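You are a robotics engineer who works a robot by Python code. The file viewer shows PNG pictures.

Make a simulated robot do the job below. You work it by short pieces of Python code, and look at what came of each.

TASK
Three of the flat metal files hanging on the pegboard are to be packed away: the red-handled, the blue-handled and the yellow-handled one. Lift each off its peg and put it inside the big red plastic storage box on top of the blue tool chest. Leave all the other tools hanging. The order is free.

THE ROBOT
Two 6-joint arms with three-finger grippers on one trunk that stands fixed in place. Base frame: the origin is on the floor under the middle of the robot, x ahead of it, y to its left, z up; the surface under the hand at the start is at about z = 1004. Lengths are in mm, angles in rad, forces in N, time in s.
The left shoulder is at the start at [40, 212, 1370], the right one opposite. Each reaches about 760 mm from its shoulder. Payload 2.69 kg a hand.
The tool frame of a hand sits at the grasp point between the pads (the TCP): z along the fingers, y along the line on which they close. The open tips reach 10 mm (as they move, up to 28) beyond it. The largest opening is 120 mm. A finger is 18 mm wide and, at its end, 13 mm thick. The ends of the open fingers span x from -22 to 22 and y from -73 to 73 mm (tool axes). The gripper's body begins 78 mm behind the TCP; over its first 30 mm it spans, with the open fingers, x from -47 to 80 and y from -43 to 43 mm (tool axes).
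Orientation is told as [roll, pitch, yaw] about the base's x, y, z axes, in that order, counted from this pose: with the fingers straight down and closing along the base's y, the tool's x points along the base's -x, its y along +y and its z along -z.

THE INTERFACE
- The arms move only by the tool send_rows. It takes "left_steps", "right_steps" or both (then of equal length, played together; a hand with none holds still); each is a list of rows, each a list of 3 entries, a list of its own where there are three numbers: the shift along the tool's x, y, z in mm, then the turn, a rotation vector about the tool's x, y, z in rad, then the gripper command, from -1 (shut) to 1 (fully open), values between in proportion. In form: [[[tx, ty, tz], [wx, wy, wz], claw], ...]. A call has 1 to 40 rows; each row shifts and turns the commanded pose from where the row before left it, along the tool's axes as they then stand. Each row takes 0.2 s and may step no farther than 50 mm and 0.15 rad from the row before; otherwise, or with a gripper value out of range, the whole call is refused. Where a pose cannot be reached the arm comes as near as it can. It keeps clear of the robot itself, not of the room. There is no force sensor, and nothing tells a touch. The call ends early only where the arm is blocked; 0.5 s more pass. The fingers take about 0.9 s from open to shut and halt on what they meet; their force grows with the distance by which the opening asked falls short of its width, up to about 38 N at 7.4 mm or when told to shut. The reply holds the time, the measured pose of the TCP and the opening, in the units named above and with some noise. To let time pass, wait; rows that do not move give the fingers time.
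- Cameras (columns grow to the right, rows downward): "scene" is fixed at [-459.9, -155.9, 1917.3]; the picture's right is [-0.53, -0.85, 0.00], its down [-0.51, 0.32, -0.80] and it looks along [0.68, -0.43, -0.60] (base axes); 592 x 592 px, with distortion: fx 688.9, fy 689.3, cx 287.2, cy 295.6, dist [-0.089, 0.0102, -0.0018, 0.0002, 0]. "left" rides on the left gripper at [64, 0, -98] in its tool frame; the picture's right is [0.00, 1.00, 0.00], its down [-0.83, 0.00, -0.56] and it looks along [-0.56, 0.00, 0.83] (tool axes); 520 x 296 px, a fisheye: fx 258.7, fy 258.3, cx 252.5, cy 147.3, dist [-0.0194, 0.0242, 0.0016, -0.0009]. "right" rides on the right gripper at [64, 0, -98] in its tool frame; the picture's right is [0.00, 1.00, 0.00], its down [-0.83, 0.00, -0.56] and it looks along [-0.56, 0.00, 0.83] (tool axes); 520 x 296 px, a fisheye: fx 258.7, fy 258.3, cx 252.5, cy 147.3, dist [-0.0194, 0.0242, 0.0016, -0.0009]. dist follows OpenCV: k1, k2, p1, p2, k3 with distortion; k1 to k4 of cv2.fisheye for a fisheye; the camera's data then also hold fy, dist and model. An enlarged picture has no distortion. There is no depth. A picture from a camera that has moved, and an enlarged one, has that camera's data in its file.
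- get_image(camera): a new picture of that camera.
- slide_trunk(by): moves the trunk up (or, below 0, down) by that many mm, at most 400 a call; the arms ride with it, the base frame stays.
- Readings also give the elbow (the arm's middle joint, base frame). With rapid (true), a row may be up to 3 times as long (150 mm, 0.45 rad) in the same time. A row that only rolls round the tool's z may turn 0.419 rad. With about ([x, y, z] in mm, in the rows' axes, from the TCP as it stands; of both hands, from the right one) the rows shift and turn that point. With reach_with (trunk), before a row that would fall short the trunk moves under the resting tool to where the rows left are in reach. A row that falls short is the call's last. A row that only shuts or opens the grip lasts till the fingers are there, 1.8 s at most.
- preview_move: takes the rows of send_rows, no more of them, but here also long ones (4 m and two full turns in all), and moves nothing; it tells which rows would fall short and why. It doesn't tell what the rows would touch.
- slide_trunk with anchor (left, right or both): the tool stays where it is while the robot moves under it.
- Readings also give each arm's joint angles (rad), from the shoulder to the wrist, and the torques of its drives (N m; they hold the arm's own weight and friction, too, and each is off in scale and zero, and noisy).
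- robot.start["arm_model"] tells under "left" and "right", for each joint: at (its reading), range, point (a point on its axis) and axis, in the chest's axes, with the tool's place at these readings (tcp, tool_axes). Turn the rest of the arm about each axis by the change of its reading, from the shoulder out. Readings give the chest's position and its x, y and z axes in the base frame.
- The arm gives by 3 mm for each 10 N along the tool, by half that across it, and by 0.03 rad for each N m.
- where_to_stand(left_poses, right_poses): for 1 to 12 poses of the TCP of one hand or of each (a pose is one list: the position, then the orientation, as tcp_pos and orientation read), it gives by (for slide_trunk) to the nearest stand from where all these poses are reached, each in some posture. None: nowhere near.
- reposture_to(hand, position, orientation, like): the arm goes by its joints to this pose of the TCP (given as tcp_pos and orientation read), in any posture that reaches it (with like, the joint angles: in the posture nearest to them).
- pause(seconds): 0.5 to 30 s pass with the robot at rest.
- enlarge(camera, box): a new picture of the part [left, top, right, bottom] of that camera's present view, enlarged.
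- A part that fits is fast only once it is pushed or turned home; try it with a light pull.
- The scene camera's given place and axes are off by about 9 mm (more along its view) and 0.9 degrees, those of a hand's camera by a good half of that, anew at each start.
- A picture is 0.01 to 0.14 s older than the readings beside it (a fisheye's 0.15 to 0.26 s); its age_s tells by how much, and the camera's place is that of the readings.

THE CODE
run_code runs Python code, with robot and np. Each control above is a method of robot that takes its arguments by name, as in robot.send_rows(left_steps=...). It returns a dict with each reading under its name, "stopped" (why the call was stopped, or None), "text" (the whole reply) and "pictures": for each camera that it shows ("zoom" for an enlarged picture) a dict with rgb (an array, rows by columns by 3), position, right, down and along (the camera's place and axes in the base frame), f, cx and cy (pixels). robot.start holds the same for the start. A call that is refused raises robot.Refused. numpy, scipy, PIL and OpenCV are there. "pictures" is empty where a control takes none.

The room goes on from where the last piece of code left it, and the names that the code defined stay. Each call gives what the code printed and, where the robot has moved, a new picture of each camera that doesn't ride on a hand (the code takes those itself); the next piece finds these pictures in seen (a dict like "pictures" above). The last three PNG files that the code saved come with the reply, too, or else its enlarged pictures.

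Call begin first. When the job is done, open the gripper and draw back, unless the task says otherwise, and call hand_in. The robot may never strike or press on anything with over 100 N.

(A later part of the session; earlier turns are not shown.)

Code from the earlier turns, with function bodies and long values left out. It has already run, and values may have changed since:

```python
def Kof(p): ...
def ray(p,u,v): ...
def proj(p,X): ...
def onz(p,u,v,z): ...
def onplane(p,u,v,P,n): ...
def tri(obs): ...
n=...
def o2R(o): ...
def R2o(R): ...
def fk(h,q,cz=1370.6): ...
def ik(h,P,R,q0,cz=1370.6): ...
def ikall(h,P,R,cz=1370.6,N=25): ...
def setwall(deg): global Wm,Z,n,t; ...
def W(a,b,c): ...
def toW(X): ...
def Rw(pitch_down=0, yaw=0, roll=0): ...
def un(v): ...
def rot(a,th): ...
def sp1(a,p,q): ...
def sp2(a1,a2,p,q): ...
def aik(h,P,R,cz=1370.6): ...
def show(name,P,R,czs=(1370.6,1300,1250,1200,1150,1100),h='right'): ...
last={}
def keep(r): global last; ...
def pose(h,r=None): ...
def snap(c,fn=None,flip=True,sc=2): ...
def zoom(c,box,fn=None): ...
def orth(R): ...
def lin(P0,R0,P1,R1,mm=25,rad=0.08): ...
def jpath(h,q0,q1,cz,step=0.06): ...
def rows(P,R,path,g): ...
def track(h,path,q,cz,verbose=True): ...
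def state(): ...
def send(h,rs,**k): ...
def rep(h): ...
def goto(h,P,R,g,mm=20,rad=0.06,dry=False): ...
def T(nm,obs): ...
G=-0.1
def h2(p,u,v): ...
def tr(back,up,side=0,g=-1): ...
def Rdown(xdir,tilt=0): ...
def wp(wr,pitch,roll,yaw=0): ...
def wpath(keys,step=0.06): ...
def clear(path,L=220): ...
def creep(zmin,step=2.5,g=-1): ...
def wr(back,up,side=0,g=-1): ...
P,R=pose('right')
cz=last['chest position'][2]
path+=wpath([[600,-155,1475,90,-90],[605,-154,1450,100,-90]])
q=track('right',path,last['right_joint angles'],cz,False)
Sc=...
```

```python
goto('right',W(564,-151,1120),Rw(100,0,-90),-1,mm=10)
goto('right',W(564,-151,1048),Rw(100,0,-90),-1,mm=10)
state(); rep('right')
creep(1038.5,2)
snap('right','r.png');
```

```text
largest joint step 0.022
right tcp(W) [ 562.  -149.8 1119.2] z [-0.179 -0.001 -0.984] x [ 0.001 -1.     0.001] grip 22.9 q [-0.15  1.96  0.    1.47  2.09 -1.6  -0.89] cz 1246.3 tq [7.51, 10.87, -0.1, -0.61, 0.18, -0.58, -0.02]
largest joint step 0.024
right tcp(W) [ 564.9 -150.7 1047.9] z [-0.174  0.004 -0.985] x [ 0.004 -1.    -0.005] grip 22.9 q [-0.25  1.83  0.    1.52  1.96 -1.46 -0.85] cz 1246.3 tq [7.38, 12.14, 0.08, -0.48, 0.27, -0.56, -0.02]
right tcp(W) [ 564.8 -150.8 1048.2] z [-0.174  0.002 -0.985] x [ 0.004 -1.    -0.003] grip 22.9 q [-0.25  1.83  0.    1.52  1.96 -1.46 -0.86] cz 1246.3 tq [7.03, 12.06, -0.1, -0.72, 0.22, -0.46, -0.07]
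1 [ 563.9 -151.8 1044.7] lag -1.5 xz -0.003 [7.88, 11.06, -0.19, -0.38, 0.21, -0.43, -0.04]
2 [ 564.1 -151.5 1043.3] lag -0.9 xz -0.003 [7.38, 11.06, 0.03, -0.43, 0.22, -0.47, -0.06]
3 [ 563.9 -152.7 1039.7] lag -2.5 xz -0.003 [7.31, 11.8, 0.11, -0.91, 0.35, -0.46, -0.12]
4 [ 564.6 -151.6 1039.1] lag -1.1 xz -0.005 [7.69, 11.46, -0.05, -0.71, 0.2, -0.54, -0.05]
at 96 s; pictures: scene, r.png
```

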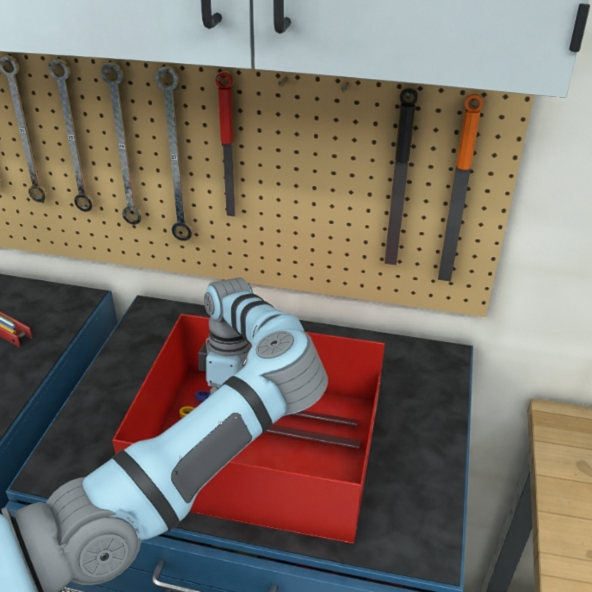

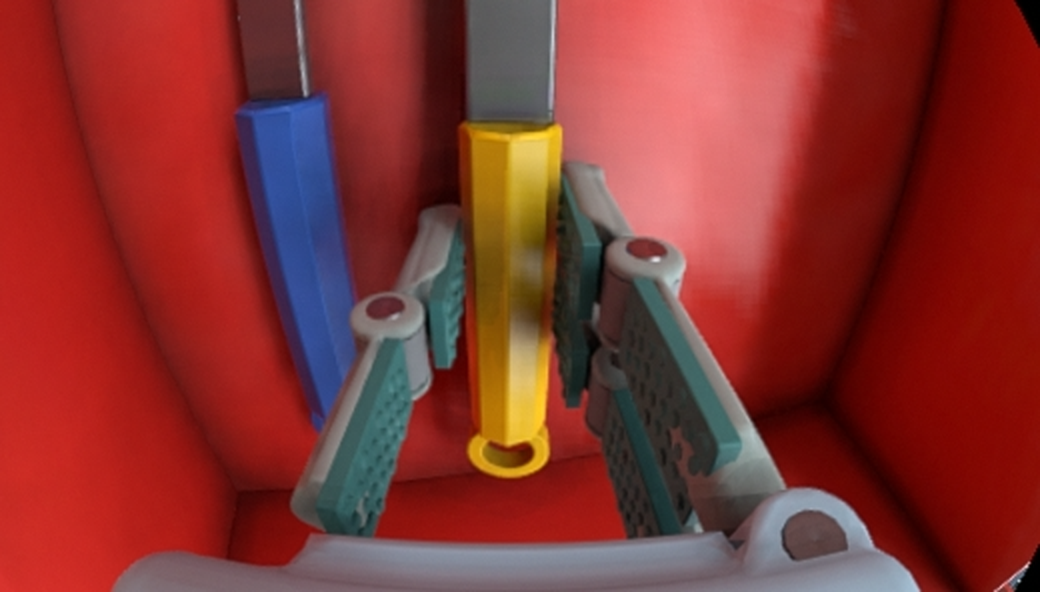

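```python
send('right',[tr(0,0,0,-0.65),tr(0,0,0,-0.55),tr(0,0,0,-0.45),tr(0,0,0,-0.35)])
state(); snap('right','r0.png')
goto('right',W(572,-152,1085),Rw(100,0,-90),-0.35,mm=10)
goto('right',W(567,-154,1235),Rw(100,0,-90),-0.35,mm=20)
state(); F4=snap('right','r.png')
```

```text
right tcp(W) [ 564.1 -150.6 1039.6] z [-0.173  0.006 -0.985] x [ 0.002 -1.    -0.006] grip 38.7 q [-0.28  1.83  0.    1.52  1.97 -1.43 -0.86] cz 1246.4 tq [6.54, 10.53, 0.07, -0.49, 0.14, -0.26, -0.08]
largest joint step 0.022
right tcp(W) [ 571.1 -151.7 1084.8] z [-0.18  -0.007 -0.984] x [ 0.003 -1.     0.007] grip 39.3 q [-0.26  1.94  0.    1.45  2.07 -1.5  -0.92] cz 1247.1 tq [7.35, 10.75, 0.0, -0.99, 0.21, -0.49, -0.1]
largest joint step 0.057
right tcp(W) [ 566.5 -155.1 1233.4] z [-0.17   0.002 -0.985] x [-0.003 -1.    -0.001] grip 39.3 q [-0.16  2.22  0.    1.19  2.32 -1.79 -1.07] cz 1247.1 tq [6.94, 10.69, 0.22, -2.24, 0.28, -0.38, -0.14]
at 102 s; pictures: scene, r0.png, r.png
```

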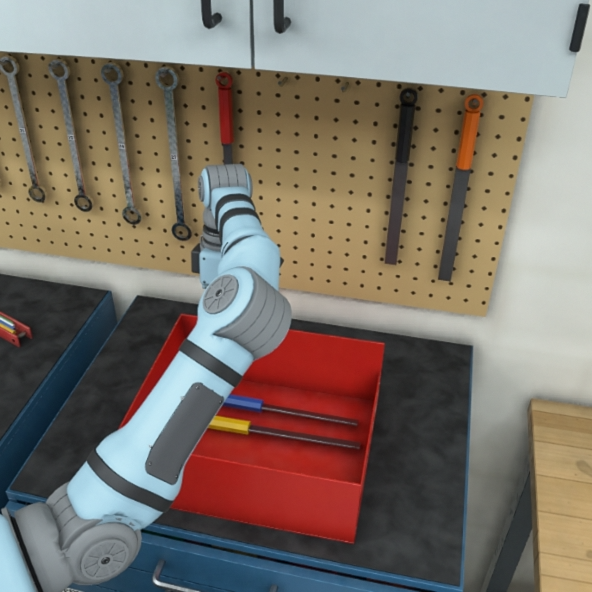

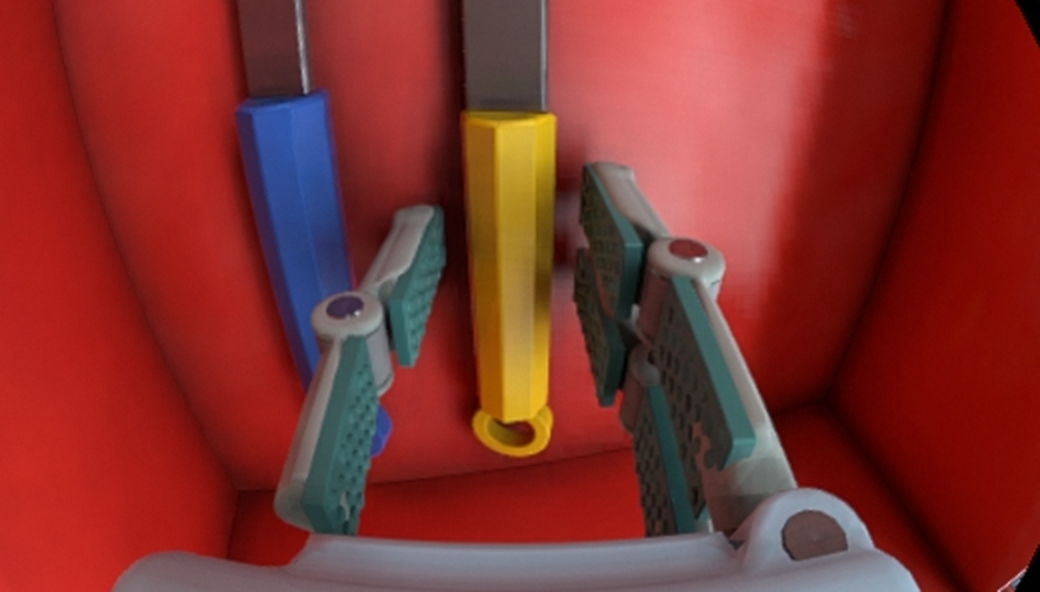

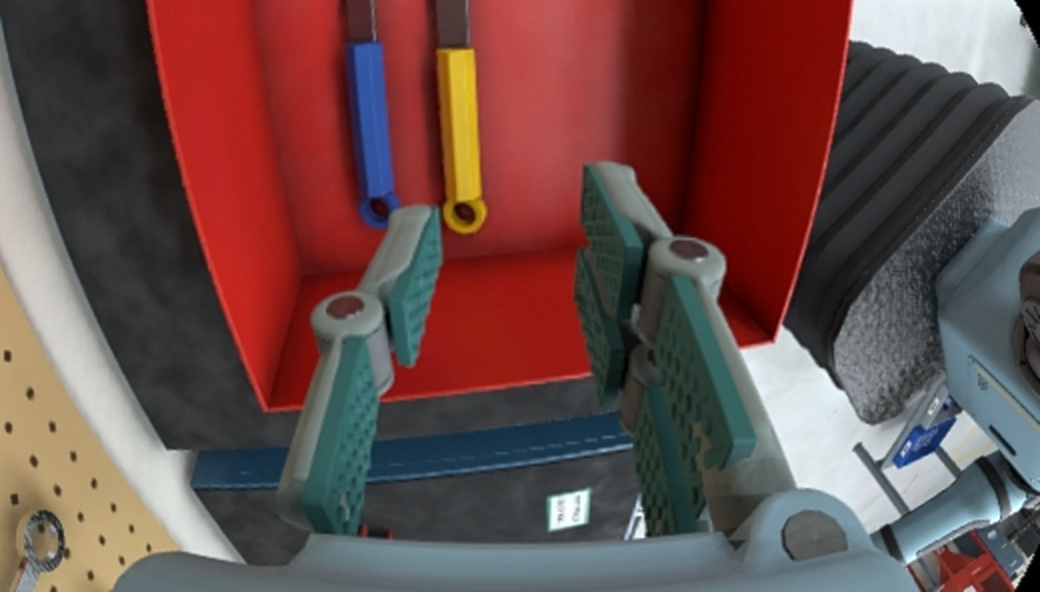

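```python
keep(robot.slide_trunk(by=1280-last['chest position'][2])); state(); rep('right')
P,R=pose('right'); w0=toW(P-220*R[:,2])
keys=[[*w0,100,-90],[585,-135,1470,50,-45],[565,-100,1460,20,0],[565,-80,1440,2,0]]
path=wpath(keys,0.075)
path+=lin(*path[-1],W(815,-73.5,1432),Rw(0),10)
q=track('right',path,last['right_joint angles'],last['chest position'][2])
if q is not None:
    send('right',rows(P,R,path,G))
    state(); Y1=snap('right','r.png')
```

```text
right tcp(W) [ 566.  -156.6 1268.3] z [-0.169 -0.001 -0.986] x [-0.004 -1.     0.002] grip 39.3 q [-0.17  2.23  0.    1.18  2.32 -1.8  -1.08] cz 1276.8 tq [7.44, 10.68, 0.33, -1.88, 0.16, -0.46, -0.06]
0 [-0.16  2.23  0.    1.19  2.3  -1.75 -1.03] el [ 383. -247. 1449.] wr [ 602. -155. 1485.] tcp [ 576. -155. 1266.]
4 [-0.14  2.22  0.    1.24  2.18 -1.55 -0.8 ] el [ 381. -249. 1449.] wr [ 597. -150. 1481.] tcp [ 619. -150. 1261.]
8 [-0.13  2.22  0.    1.29  2.06 -1.35 -0.56] el [ 380. -252. 1449.] wr [ 593. -144. 1477.] tcp [ 661. -144. 1268.]
12 [-0.11  2.22  0.    1.33  1.91 -1.17 -0.28] el [ 378. -254. 1449.] wr [ 588. -139. 1473.] tcp [ 700. -139. 1284.]
16 [-0.11  2.22  0.    1.37  1.74 -1.01  0.04] el [ 377. -255. 1449.] wr [ 583. -132. 1470.] tcp [ 732. -132. 1307.]
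20 [-0.11  2.23  0.    1.42  1.57 -0.9   0.43] el [ 376. -252. 1453.] wr [ 577. -122. 1466.] tcp [ 750. -122. 1329.]
24 [-0.11  2.25  0.    1.47  1.37 -0.81  0.85] el [ 374. -249. 1457.] wr [ 571. -111. 1463.] tcp [ 763. -111. 1356.]
28 [-0.12  2.27  0.    1.51  1.13 -0.77  1.31] el [ 373. -245. 1461.] wr [ 565. -100. 1460.] tcp [ 772. -100. 1385.]
32 [-0.18  2.29  0.    1.54  0.7  -0.76  1.69] el [ 378. -234. 1463.] wr [ 565.  -84. 1444.] tcp [ 784.  -84. 1423.]
36 [-0.3   2.34  0.    1.43  0.56 -0.7   1.88] el [ 390. -210. 1463.] wr [ 587.  -75. 1434.] tcp [ 807.  -75. 1432.]
37 [-0.34  2.35  0.    1.38  0.55 -0.68  1.91] el [ 394. -202. 1462.] wr [ 595.  -74. 1432.] tcp [ 815.  -74. 1432.]
largest joint step 0.116
right tcp(W) [ 814.2  -73.8 1430.7] z [1.    0.006 0.001] x [ 0.001  0.006 -1.   ] grip 54.1 q [-0.34  2.34  0.    1.39  0.53 -0.68  1.92] cz 1276.8 tq [10.89, 8.89, 0.15, -3.52, -0.92, -0.62, -0.09]
at 113 s; pictures: scene, r.png
```

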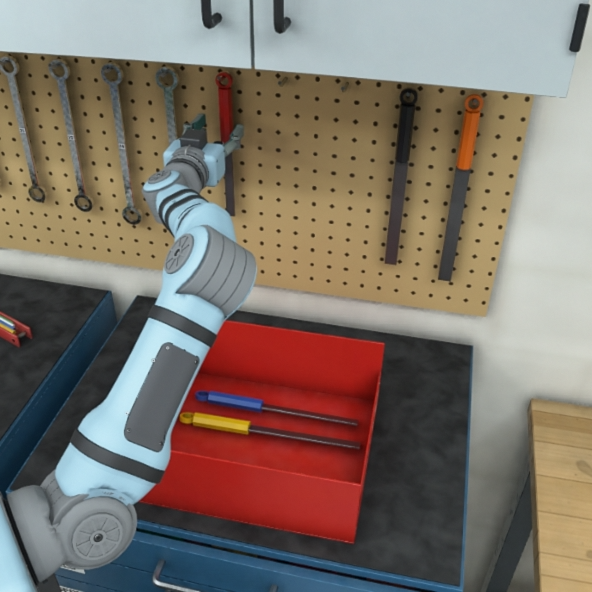

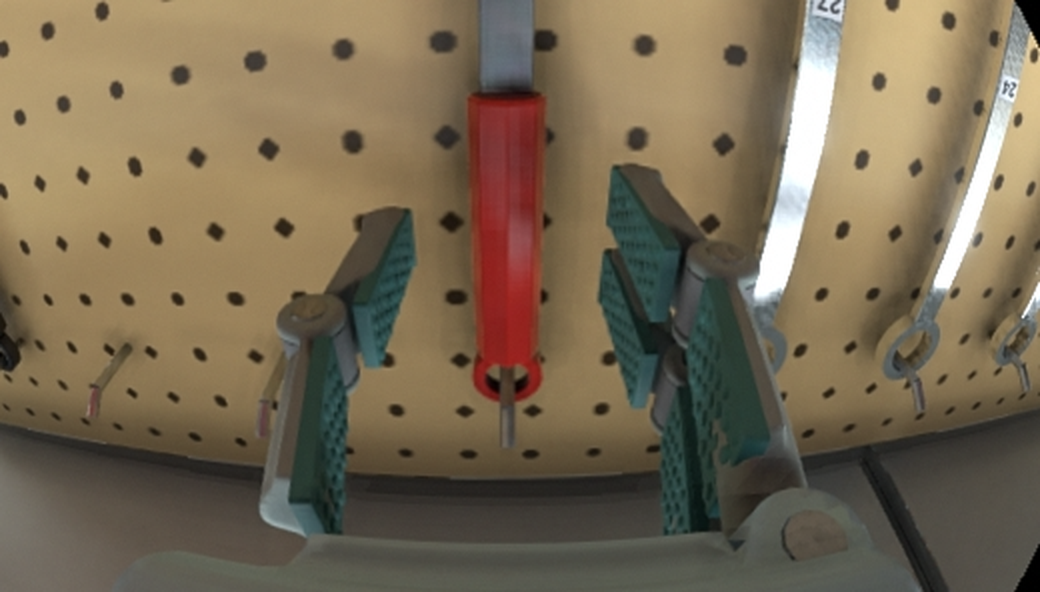

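```python
goto('right',W(854,-74,1432),Rw(0),G,mm=5)
state(); rep('right'); Y2=snap('right','r.png')
```

```text
largest joint step 0.041
right tcp(W) [ 856.  -74. 1435.] z [ 1.    -0.004 -0.001] x [-0.001 -0.002 -1.   ] grip 54.1 q [-0.54  2.4   0.    1.08  0.65 -0.48  1.9 ] cz 1276.8 tq [11.41, 8.89, 0.08, -4.72, -0.64, -0.69, 0.02]
right tcp(W) [ 856.   -74.  1434.8] z [ 1.    -0.003 -0.   ] x [-0.    -0.002 -1.   ] grip 54.1 q [-0.54  2.4   0.    1.08  0.65 -0.48  1.91] cz 1276.8 tq [11.86, 9.11, -0.06, -4.61, -0.59, -0.7, -0.01]
at 115 s; pictures: scene, r.png
```

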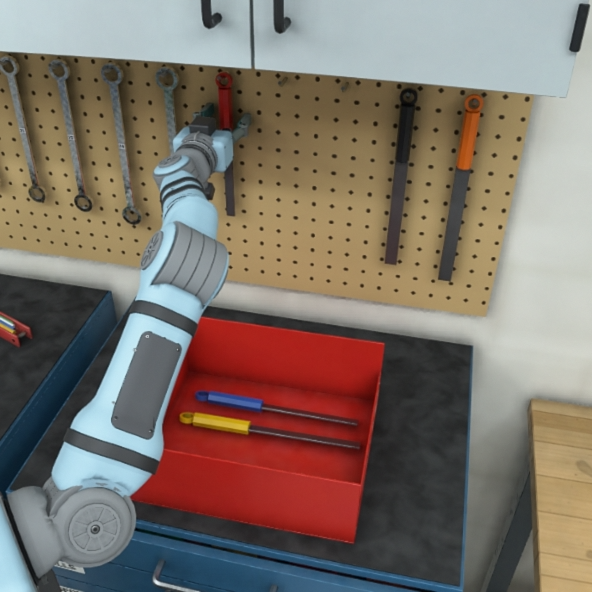

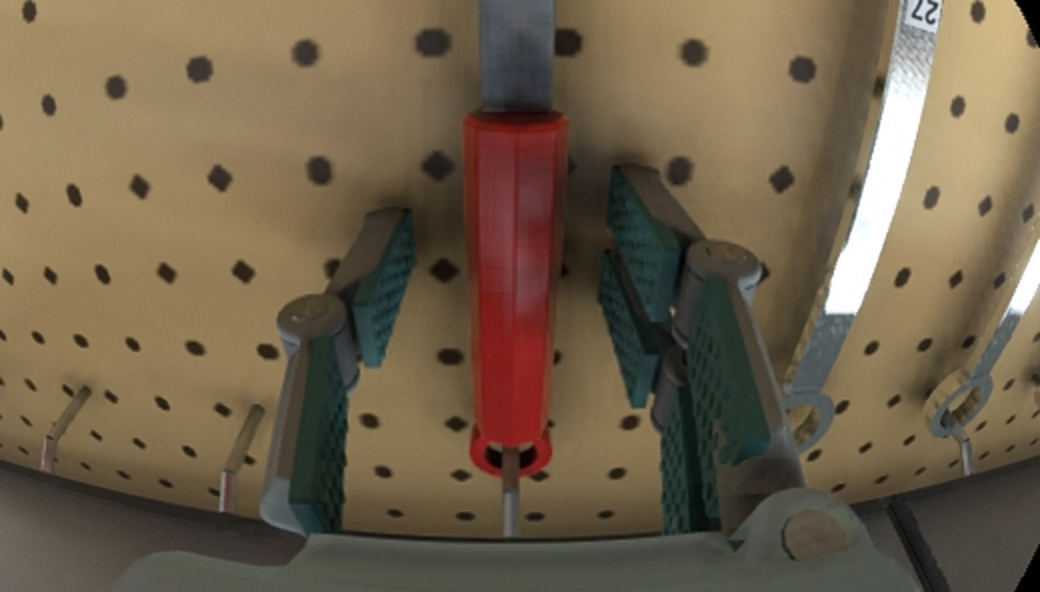

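```python
send('right',[[[0,1.0,-1.5],[0,0,0],G],[[0,0,0],[0,0,0],G]]+[tr(0,0,0,g) for g in (-0.3,-0.45,-0.6,-0.75,-1)])
state(); rep('right')
zoom('right',[215,190,295,270],'z0.png')
if 20<last['right_grip_width']<27:
    send('right',[wr(1,2),wr(0,2.5),wr(3,0.4),wr(3,0.4),wr(3,0.4),wr(3,0.5)])
    state(); rep('right')
    zoom('left',[150,160,200,210],'zl.png'); zoom('right',[215,190,295,270],'z.png');
```

```text
right tcp(W) [ 854.5  -74.  1432.7] z [ 1.    -0.002 -0.004] x [-0.004  0.001 -1.   ] grip 23.4 q [-0.54  2.4   0.    1.09  0.65 -0.49  1.91] cz 1276.0 tq [10.88, 8.88, 0.23, -4.15, -0.52, -0.5, -0.06]
right tcp(W) [ 854.6  -74.  1432.7] z [ 1.    -0.006 -0.002] x [-0.002  0.002 -1.   ] grip 23.4 q [-0.54  2.4   0.    1.09  0.64 -0.49  1.91] cz 1276.0 tq [11.45, 8.81, 0.02, -4.02, -0.55, -0.53, -0.14]
right tcp(W) [ 841.5  -73.3 1439.3] z [ 1.    -0.001 -0.001] x [-0.001  0.    -1.   ] grip 23.4 q [-0.46  2.4   0.    1.18  0.64 -0.55  1.89] cz 1276.0 tq [11.56, 9.65, 0.13, -4.86, -0.76, -0.67, -0.07]
right tcp(W) [ 841.7  -73.1 1439.2] z [ 1.    -0.002 -0.002] x [-0.002  0.    -1.   ] grip 23.4 q [-0.46  2.4   0.    1.18  0.64 -0.55  1.89] cz 1277.2 tq [12.02, 9.66, -0.1, -4.6, -0.81, -0.73, -0.06]
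at 120 s; pictures: scene, z0.png, zl.png, z.png
```

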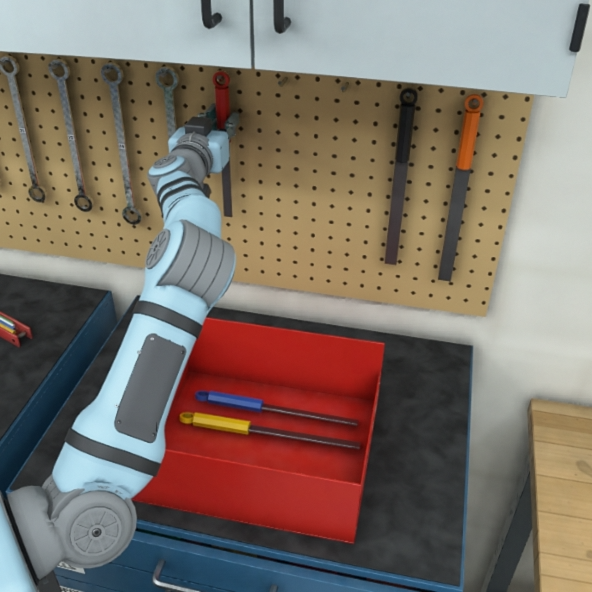

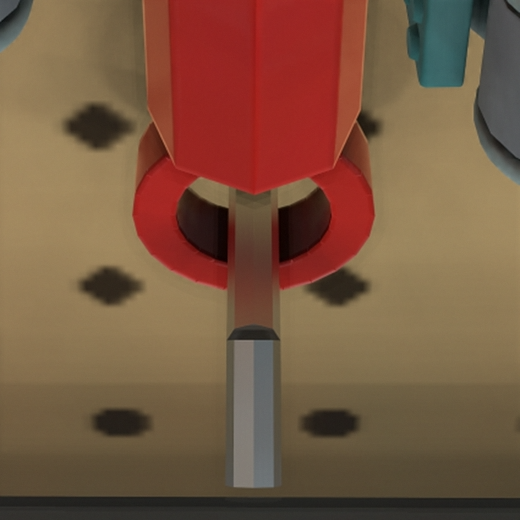

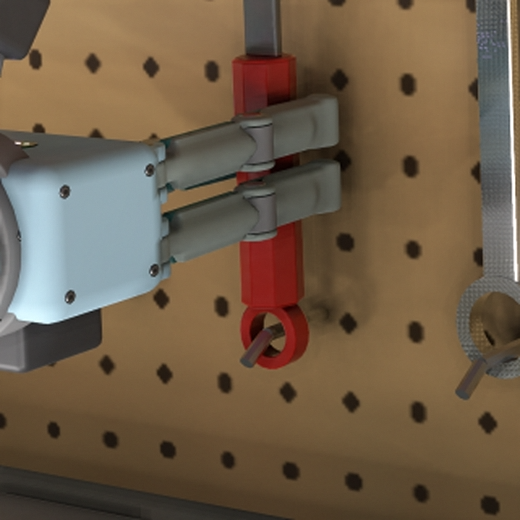

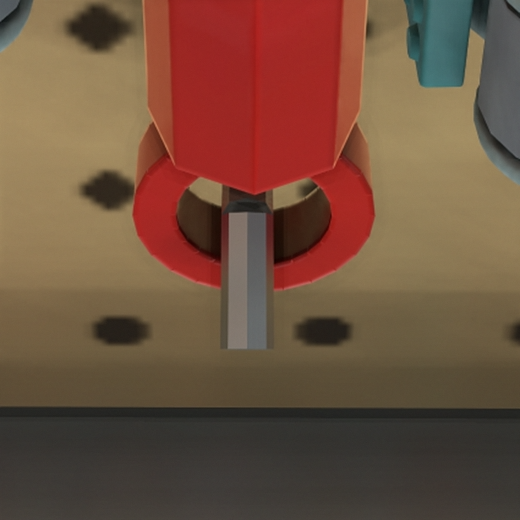

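```python
send('right',[wr(5,2.7),wr(5,2.7),wr(5,2.7),wr(5,2.5),wr(5,2),wr(5,1.5),wr(5,1.5)])
state(); rep('right')
zoom('left',[135,150,205,220],'zl.png')
P,R=pose('right'); cz=last['chest position'][2]; w0=toW(P-220*R[:,2])
path=wpath([[*w0,0,0],[560,-85,1462,2,0],[555,-120,1480,20,0],[580,-150,1475,50,-50],[600,-152,1460,90,-90],[602,-152,1435,110,-90]])
q=track('right',path,last['right_joint angles'],cz); clear(path,182)
for c in [1280,1330,1365]:
    print(c)
    p2=lin(*path[-1],W(524,-152,1120),Rw(110,0,-90)); p2+=lin(*p2[-1],W(515,-152,1042),Rw(105,0,-90),10)
    track('right',p2,q,c)
```

```text
right tcp(W) [ 807.4  -74.1 1455.9] z [ 1.    -0.004 -0.004] x [-0.004  0.    -1.   ] grip 23.4 q [-0.3   2.38  0.    1.38  0.65 -0.67  1.82] cz 1277.2 tq [10.26, 10.17, 0.2, -4.47, -0.97, -0.53, -0.09]
right tcp(W) [ 807.8  -73.8 1455.8] z [ 1.    -0.004 -0.001] x [-0.001  0.    -1.   ] grip 23.4 q [-0.3   2.38  0.    1.37  0.64 -0.66  1.82] cz 1277.2 tq [10.59, 10.07, 0.08, -4.23, -1.02, -0.62, -0.05]
0 [-0.25  2.36  0.    1.42  0.65 -0.69  1.78] el [ 380. -213. 1472.] wr [ 578.  -77. 1458.] tcp [ 799.  -77. 1455.]
4 [-0.1   2.29  0.    1.52  0.85 -0.75  1.52] el [ 368. -245. 1466.] wr [ 558.  -97. 1468.] tcp [ 776.  -97. 1437.]
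8 [-0.01  2.23  0.    1.51  1.18 -0.81  1.18] el [ 364. -264. 1457.] wr [ 555. -120. 1480.] tcp [ 762. -120. 1405.]
12 [-0.01  2.22  0.    1.48  1.33 -0.86  0.84] el [ 366. -266. 1453.] wr [ 561. -127. 1479.] tcp [ 757. -127. 1379.]
16 [-0.02  2.2   0.    1.45  1.47 -0.92  0.52] el [ 368. -268. 1449.] wr [ 566. -134. 1478.] tcp [ 749. -134. 1354.]
20 [-0.02  2.19  0.    1.42  1.6  -0.99  0.21] el [ 371. -269. 1446.] wr [ 572. -141. 1477.] tcp [ 738. -141. 1332.]
24 [-0.03  2.17  0.    1.38  1.71 -1.07 -0.09] el [ 373. -269. 1442.] wr [ 578. -148. 1476.] tcp [ 725. -148. 1311.]
28 [-0.05  2.17  0.    1.36  1.82 -1.17 -0.33] el [ 376. -268. 1441.] wr [ 583. -150. 1473.] tcp [ 703. -150. 1288.]
32 [-0.07  2.17  0.    1.34  1.94 -1.29 -0.54] el [ 378. -265. 1440.] wr [ 588. -151. 1469.] tcp [ 676. -151. 1267.]
36 [-0.1   2.17  0.    1.32  2.04 -1.41 -0.74] el [ 381. -262. 1439.] wr [ 593. -151. 1466.] tcp [ 647. -151. 1252.]
40 [-0.12  2.17  0.    1.3   2.14 -1.54 -0.93] el [ 384. -259. 1438.] wr [ 598. -152. 1462.] tcp [ 616. -152. 1243.]
44 [-0.13  2.15  0.    1.31  2.23 -1.68 -1.  ] el [ 387. -260. 1433.] wr [ 601. -152. 1452.] tcp [ 575. -152. 1233.]
48 [-0.14  2.12  0.    1.34  2.33 -1.85 -0.96] el [ 390. -265. 1424.] wr [ 602. -152. 1435.] tcp [ 527. -152. 1228.]
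largest joint step 0.09
0 ring [ 815.  -77. 1550.] tip [ 811.  -77. 1273.]
4 ring [ 804.  -97. 1529.] tip [ 766.  -97. 1255.]
8 ring [ 808. -120. 1489.] tip [ 714. -120. 1229.]
12 ring [ 812. -108. 1455.] tip [ 689. -164. 1213.]
16 ring [ 810.  -96. 1418.] tip [ 668. -207. 1208.]
20 ring [ 801.  -86. 1380.] tip [ 652. -246. 1210.]
24 ring [ 783.  -79. 1343.] tip [ 643. -281. 1217.]
28 ring [ 755.  -71. 1303.] tip [ 628. -303. 1221.]
32 ring [ 717.  -64. 1269.] tip [ 615. -318. 1224.]
36 ring [ 673.  -59. 1243.] tip [ 607. -328. 1227.]
40 ring [ 625.  -57. 1228.] tip [ 602. -333. 1226.]
44 ring [ 573.  -57. 1218.] tip [ 573. -334. 1218.]
48 ring [ 522.  -57. 1214.] tip [ 522. -334. 1214.]
1280
0 [-0.13  2.05  0.    1.4   2.28 -1.81 -0.92] el [ 394. -274. 1412.] wr [ 602. -152. 1414.] tcp [ 526. -152. 1207.]
4 [-0.16  1.84  0.    1.53  2.09 -1.68 -0.83] el [ 407. -293. 1354.] wr [ 599. -152. 1327.] tcp [ 524. -152. 1120.]
no IK at 8 [ 520. -152. 1081.]
1330
0 [-0.14  1.93  0.    1.48  2.17 -1.73 -0.87] el [ 402. -286. 1429.] wr [ 602. -152. 1414.] tcp [ 526. -152. 1207.]
4 [-0.28  1.8   0.    1.54  2.04 -1.55 -0.85] el [ 413. -292. 1386.] wr [ 599. -152. 1327.] tcp [ 524. -152. 1120.]
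8 [-0.25  1.66  0.    1.61  1.88 -1.52 -0.77] el [ 409. -304. 1350.] wr [ 586. -152. 1291.] tcp [ 520. -152. 1081.]
no IK at 10 [ 517. -152. 1062.]
1365
0 [-0.18  1.86  0.    1.51  2.1  -1.67 -0.85] el [ 407. -290. 1444.] wr [ 602. -152. 1414.] tcp [ 526. -152. 1207.]
4 [-0.45  1.83  0.    1.53  2.08 -1.4  -0.9 ] el [ 420. -282. 1421.] wr [ 599. -152. 1327.] tcp [ 524. -152. 1120.]
8 [-0.53  1.8   0.    1.59  2.02 -1.26 -0.86] el [ 421. -283. 1408.] wr [ 586. -152. 1291.] tcp [ 520. -152. 1081.]
12 [-0.7   1.83  0.    1.62  2.02 -1.05 -0.86] el [ 428. -273. 1405.] wr [ 572. -152. 1255.] tcp [ 515. -152. 1042.]
largest joint step 0.252
at 122 s; pictures: scene, zl.png
```

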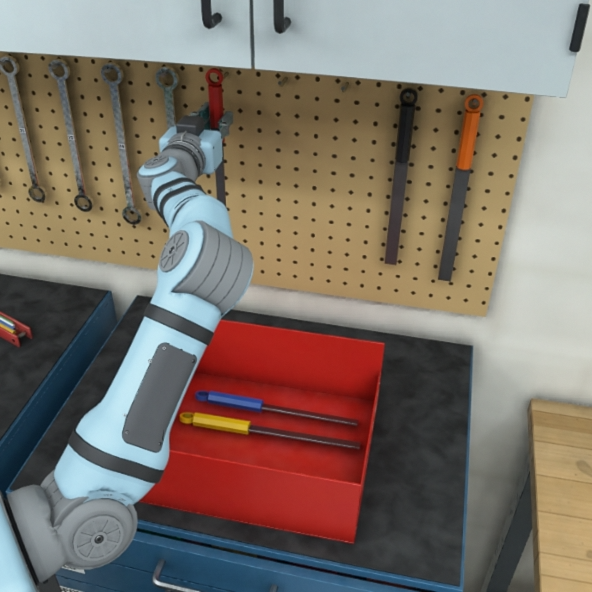

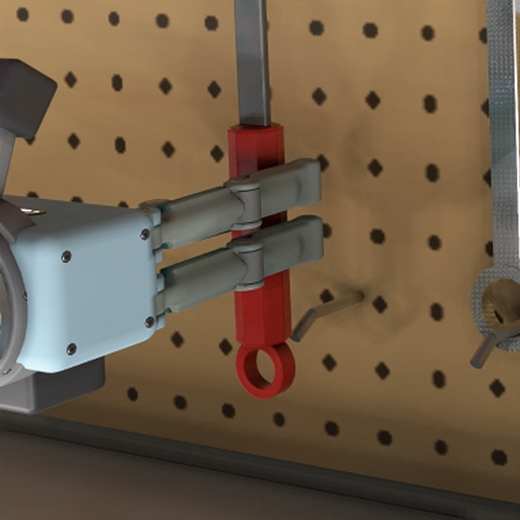

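```python
send('right',rows(P,R,path,-1))
if not last['stopped']:
    keep(robot.slide_trunk(by=1365-last['chest position'][2])); state(); rep('right')
    goto('right',W(526,-154,1195),Rw(110,0,-90),-1,mm=15)
    state(); snap('right','r.png')
```

```text
right tcp(W) [ 524.5 -152.1 1228. ] z [-0.337 -0.004 -0.941] x [ 0.003 -1.     0.003] grip 23.4 q [-0.12  2.11  0.    1.36  2.32 -1.84 -0.94] cz 1277.2 tq [6.69, 11.23, 0.2, -1.32, 0.46, -0.77, -0.07]
right tcp(W) [ 524. -152. 1315.] z [-0.337 -0.004 -0.941] x [ 0.003 -1.     0.003] grip 23.4 q [-0.12  2.11  0.    1.36  2.32 -1.84 -0.94] cz 1364.8 tq [7.39, 11.18, 0.17, -1.53, 0.4, -0.7, -0.05]
largest joint step 0.04
right tcp(W) [ 526.4 -153.9 1196.1] z [-0.342 -0.002 -0.94 ] x [-0.    -1.     0.002] grip 23.4 q [-0.19  1.84  0.    1.51  2.08 -1.66 -0.85] cz 1364.9 tq [7.5, 11.32, 0.01, -0.38, 0.48, -0.72, -0.04]
at 138 s; pictures: scene, r.png
```

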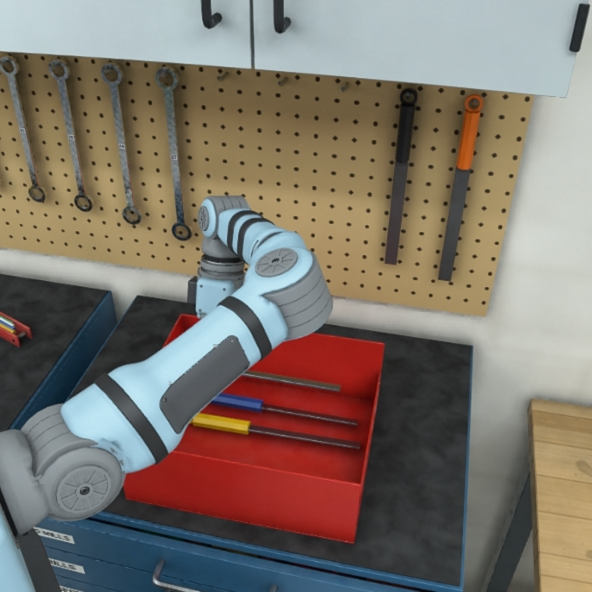

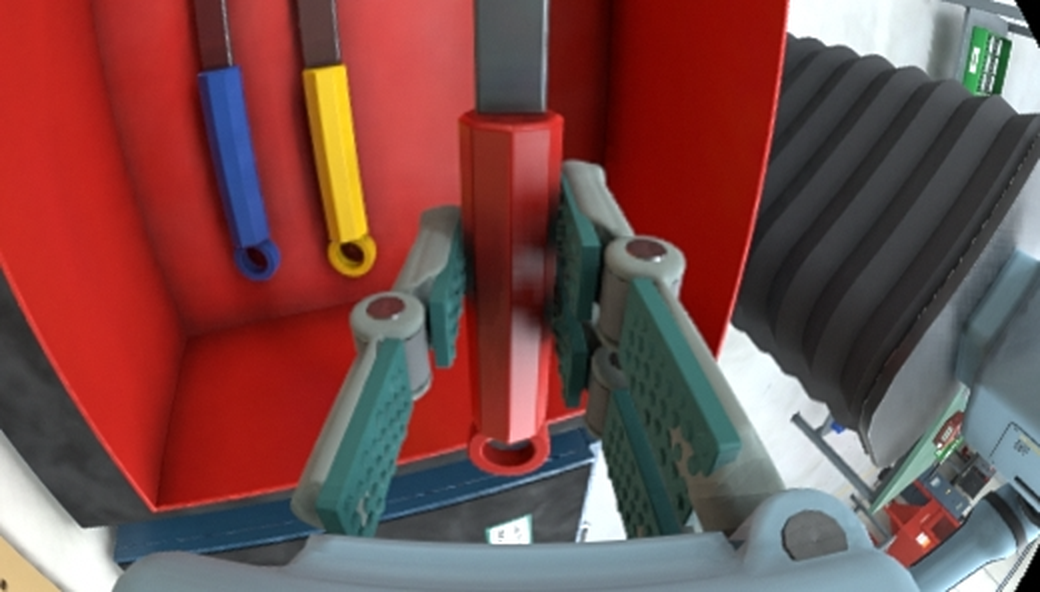

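```python
goto('right',W(524,-154,1120),Rw(110,0,-90),-1,mm=12)
goto('right',W(512,-154,1049),Rw(105,0,-90),-1,mm=8)
state(); rep('right')
creep(1040.5,2)
snap('right','r.png');
```

```text
largest joint step 0.053
right tcp(W) [ 522.8 -154.1 1118.8] z [-0.344 -0.004 -0.939] x [ 0.003 -1.     0.003] grip 23.4 q [-0.43  1.82  0.    1.54  2.07 -1.42 -0.89] cz 1364.8 tq [7.34, 10.19, 0.23, -0.32, 0.42, -0.78, -0.06]
largest joint step 0.043
right tcp(W) [ 511.7 -151.5 1050.7] z [-0.261  0.002 -0.965] x [-0.001 -1.    -0.002] grip 23.4 q [-0.58  1.75  0.    1.64  1.93 -1.16 -0.81] cz 1364.8 tq [7.17, 8.96, 0.35, 0.25, 0.34, -0.64, -0.09]
right tcp(W) [ 511.7 -151.4 1050.9] z [-0.262  0.002 -0.965] x [-0.001 -1.    -0.002] grip 23.4 q [-0.58  1.75  0.    1.64  1.93 -1.16 -0.81] cz 1364.8 tq [6.69, 9.32, 0.25, 0.29, 0.38, -0.59, -0.04]
1 [ 512.9 -152.9 1046.8] lag -2.1 xz -0.002 [7.26, 8.97, 0.02, 0.56, 0.27, -0.63, -0.01]
2 [ 511.7 -152.2 1044.3] lag -2.6 xz -0.002 [6.64, 9.27, 0.07, -0.19, 0.33, -0.51, -0.07]
3 [ 512.5 -152.6 1043.7] lag -1.2 xz -0.002 [7.52, 8.41, 0.09, 0.17, 0.28, -0.63, 0.0]
4 [ 511.8 -153.2 1041.5] lag -1.4 xz -0.002 [7.12, 8.74, 0.12, -0.24, 0.29, -0.54, -0.06]
5 [ 513.1 -152.  1038.8] lag -2.1 xz -0.002 [7.42, 8.41, 0.02, 0.05, 0.23, -0.61, -0.03]
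at 145 s; pictures: scene, r.png
```

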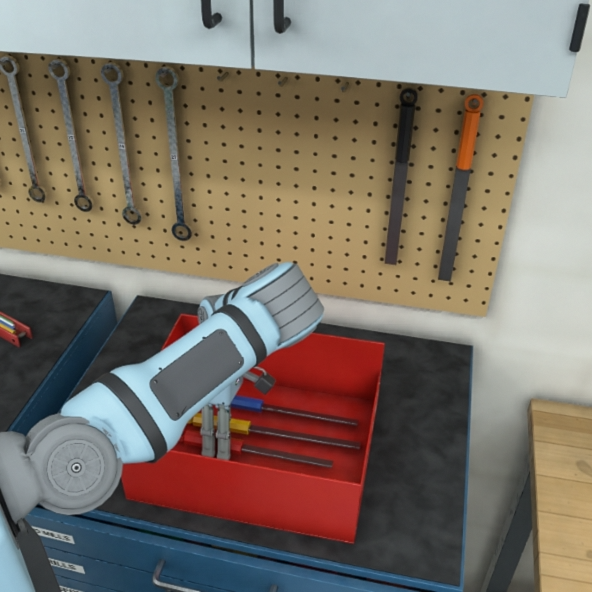

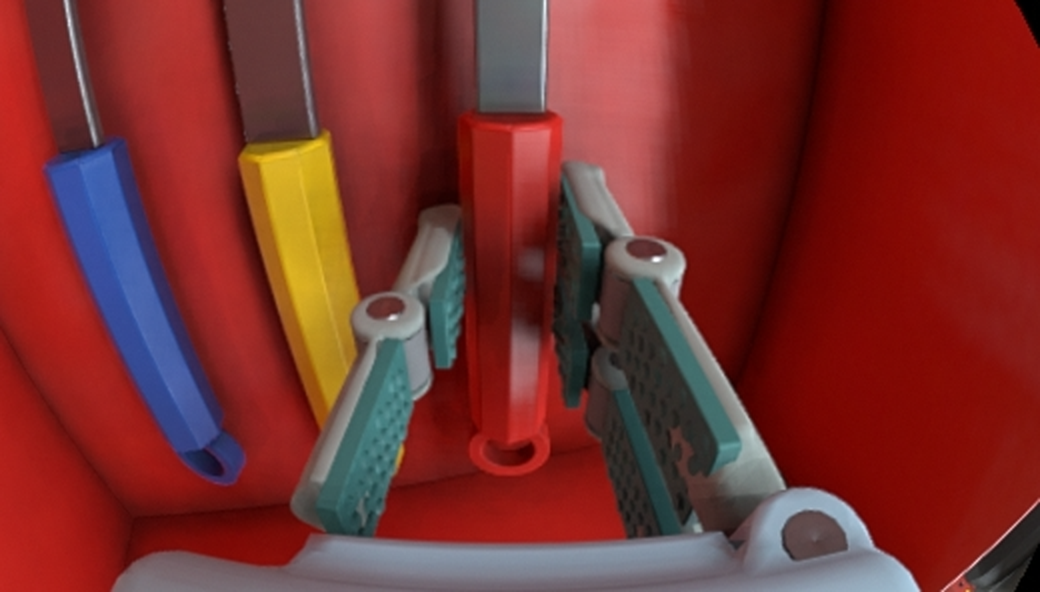

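```python
send('right',[wr(0,0.8,0,-0.65),tr(0,0,0,-0.55),tr(0,0,0,-0.45),tr(0,0,0,-0.35)])
state(); snap('right','r0.png')
goto('right',W(521,-153,1085),Rw(106,0,-90),-0.35,mm=8)
goto('right',W(526,-154,1140),Rw(110,0,-90),-0.35,mm=12)
goto('right',W(530,-154,1260),Rw(108,0,-90),-0.35,mm=15)
send('right',[tr(0,0,0,1)])
state(); F6=snap('right','r.png')
```

```text
right tcp(W) [ 512.8 -152.  1040.7] z [-0.262  0.002 -0.965] x [-0.001 -1.    -0.002] grip 38.6 q [-0.68  1.82  0.    1.62  2.   -1.06 -0.85] cz 1364.5 tq [7.27, 7.69, 0.03, -0.43, 0.11, -0.31, -0.06]
largest joint step 0.049
right tcp(W) [ 520.1 -154.7 1084.3] z [-0.276  0.001 -0.961] x [-0.    -1.    -0.001] grip 38.6 q [-0.39  1.69  0.    1.62  1.88 -1.36 -0.8 ] cz 1364.3 tq [6.0, 10.87, -0.04, 0.14, 0.42, -0.43, -0.08]
largest joint step 0.047
right tcp(W) [ 526.9 -151.8 1141.3] z [-0.336  0.004 -0.942] x [-0.    -1.    -0.004] grip 38.6 q [-0.35  1.82  0.    1.53  2.06 -1.49 -0.88] cz 1363.5 tq [7.24, 10.25, 0.02, -0.7, 0.39, -0.6, -0.04]
largest joint step 0.071
right tcp(W) [ 529.3 -155.2 1260.5] z [-0.313 -0.004 -0.95 ] x [-0.001 -1.     0.005] grip 38.6 q [-0.1   1.96  0.    1.47  2.17 -1.76 -0.86] cz 1363.5 tq [5.97, 11.26, 0.13, -0.97, 0.42, -0.48, -0.08]
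right tcp(W) [ 529.6 -155.6 1258.8] z [-0.314 -0.003 -0.95 ] x [-0.002 -1.     0.004] grip 119.9 q [-0.1   1.96  0.    1.47  2.17 -1.76 -0.87] cz 1363.5 tq [5.89, 11.17, 0.08, -0.87, 0.39, -0.58, -0.06]
at 154 s; pictures: scene, r0.png, r.png
```

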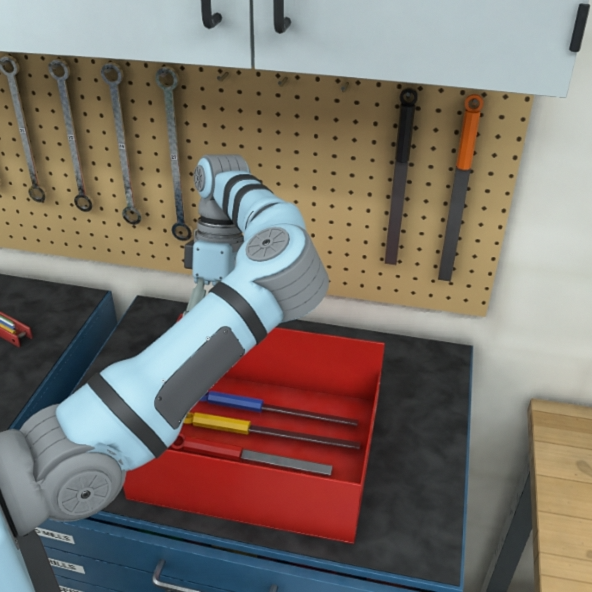

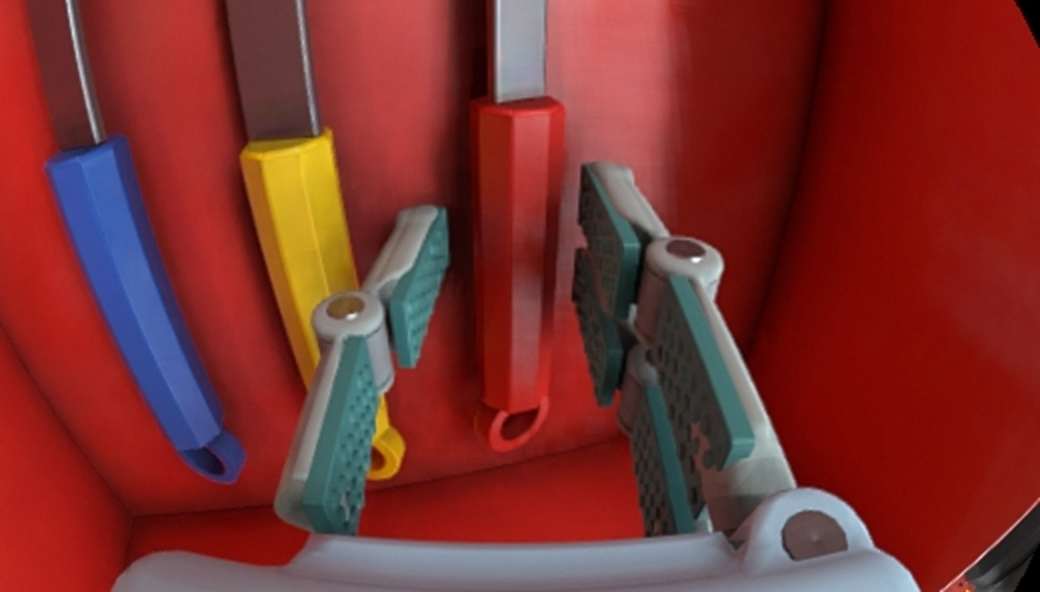

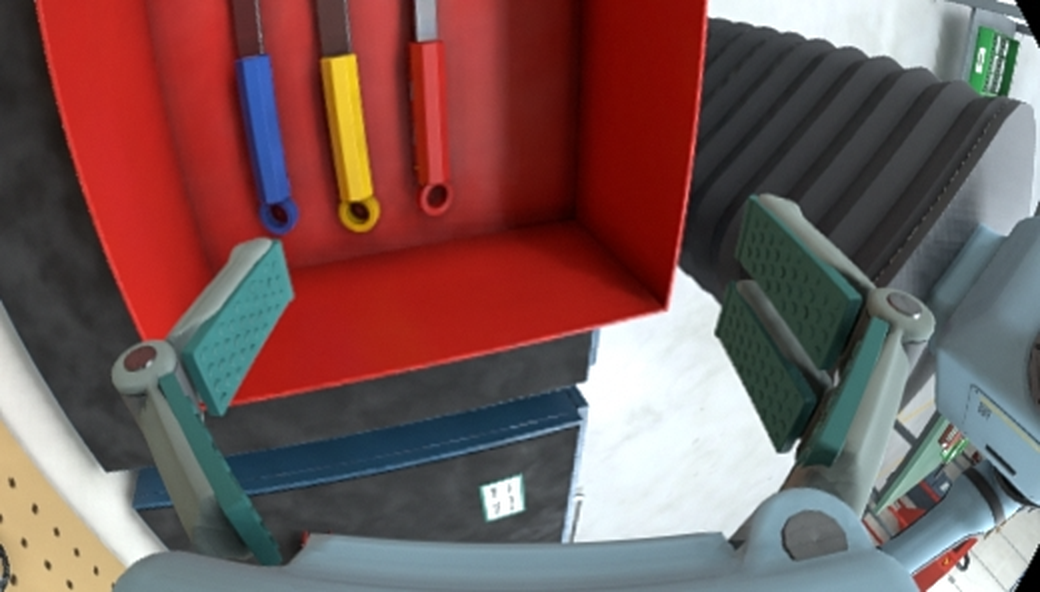

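```python
goto('right',W(520,-50,1305),Rw(98,0,-60),1,mm=15)
keep(robot.pause(seconds=2))
zoom('scene',[100,290,400,560],'z.png'); snap('left','l.png');
```

```text
largest joint step 0.071
right tcp(W) [ 517.7  -47.9 1305.4] z [-0.135  0.    -0.991] x [-0.491 -0.869  0.067] grip 119.9 q [-0.23  2.4   0.    1.62  2.49 -1.4  -0.25] cz 1363.5 tq [8.84, 7.06, 0.21, -2.72, 0.22, -0.37, -0.11]
at 158 s; pictures: scene, z.png, l.png
```

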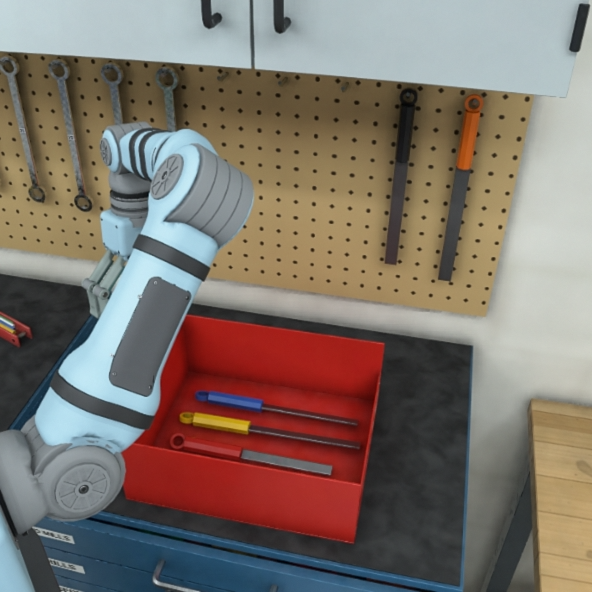

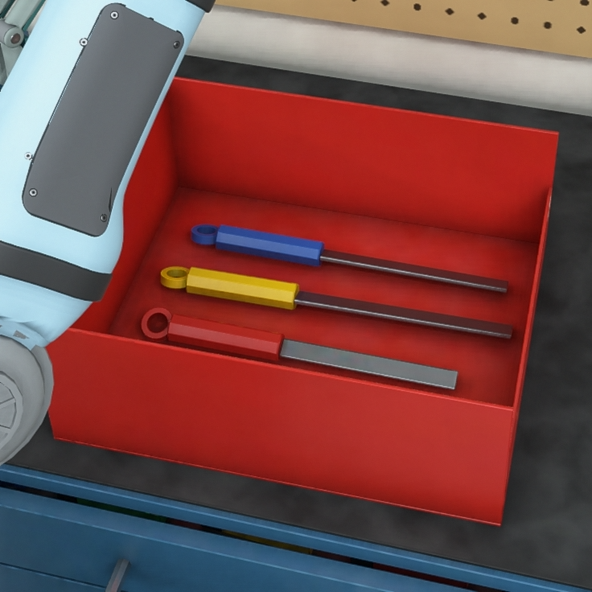

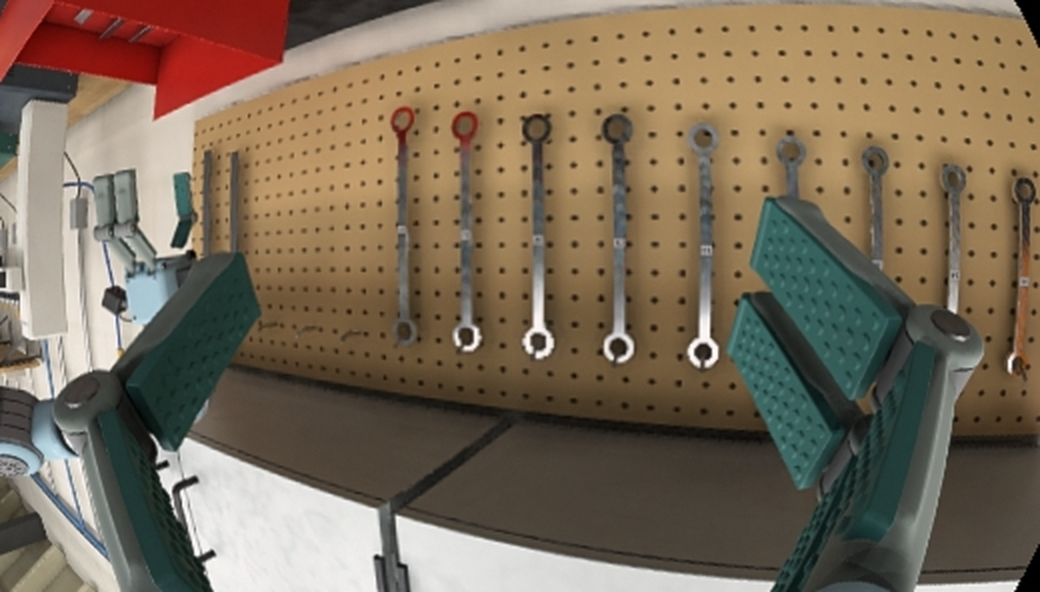

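Request:
hand_in()

```text
Handed in.
```

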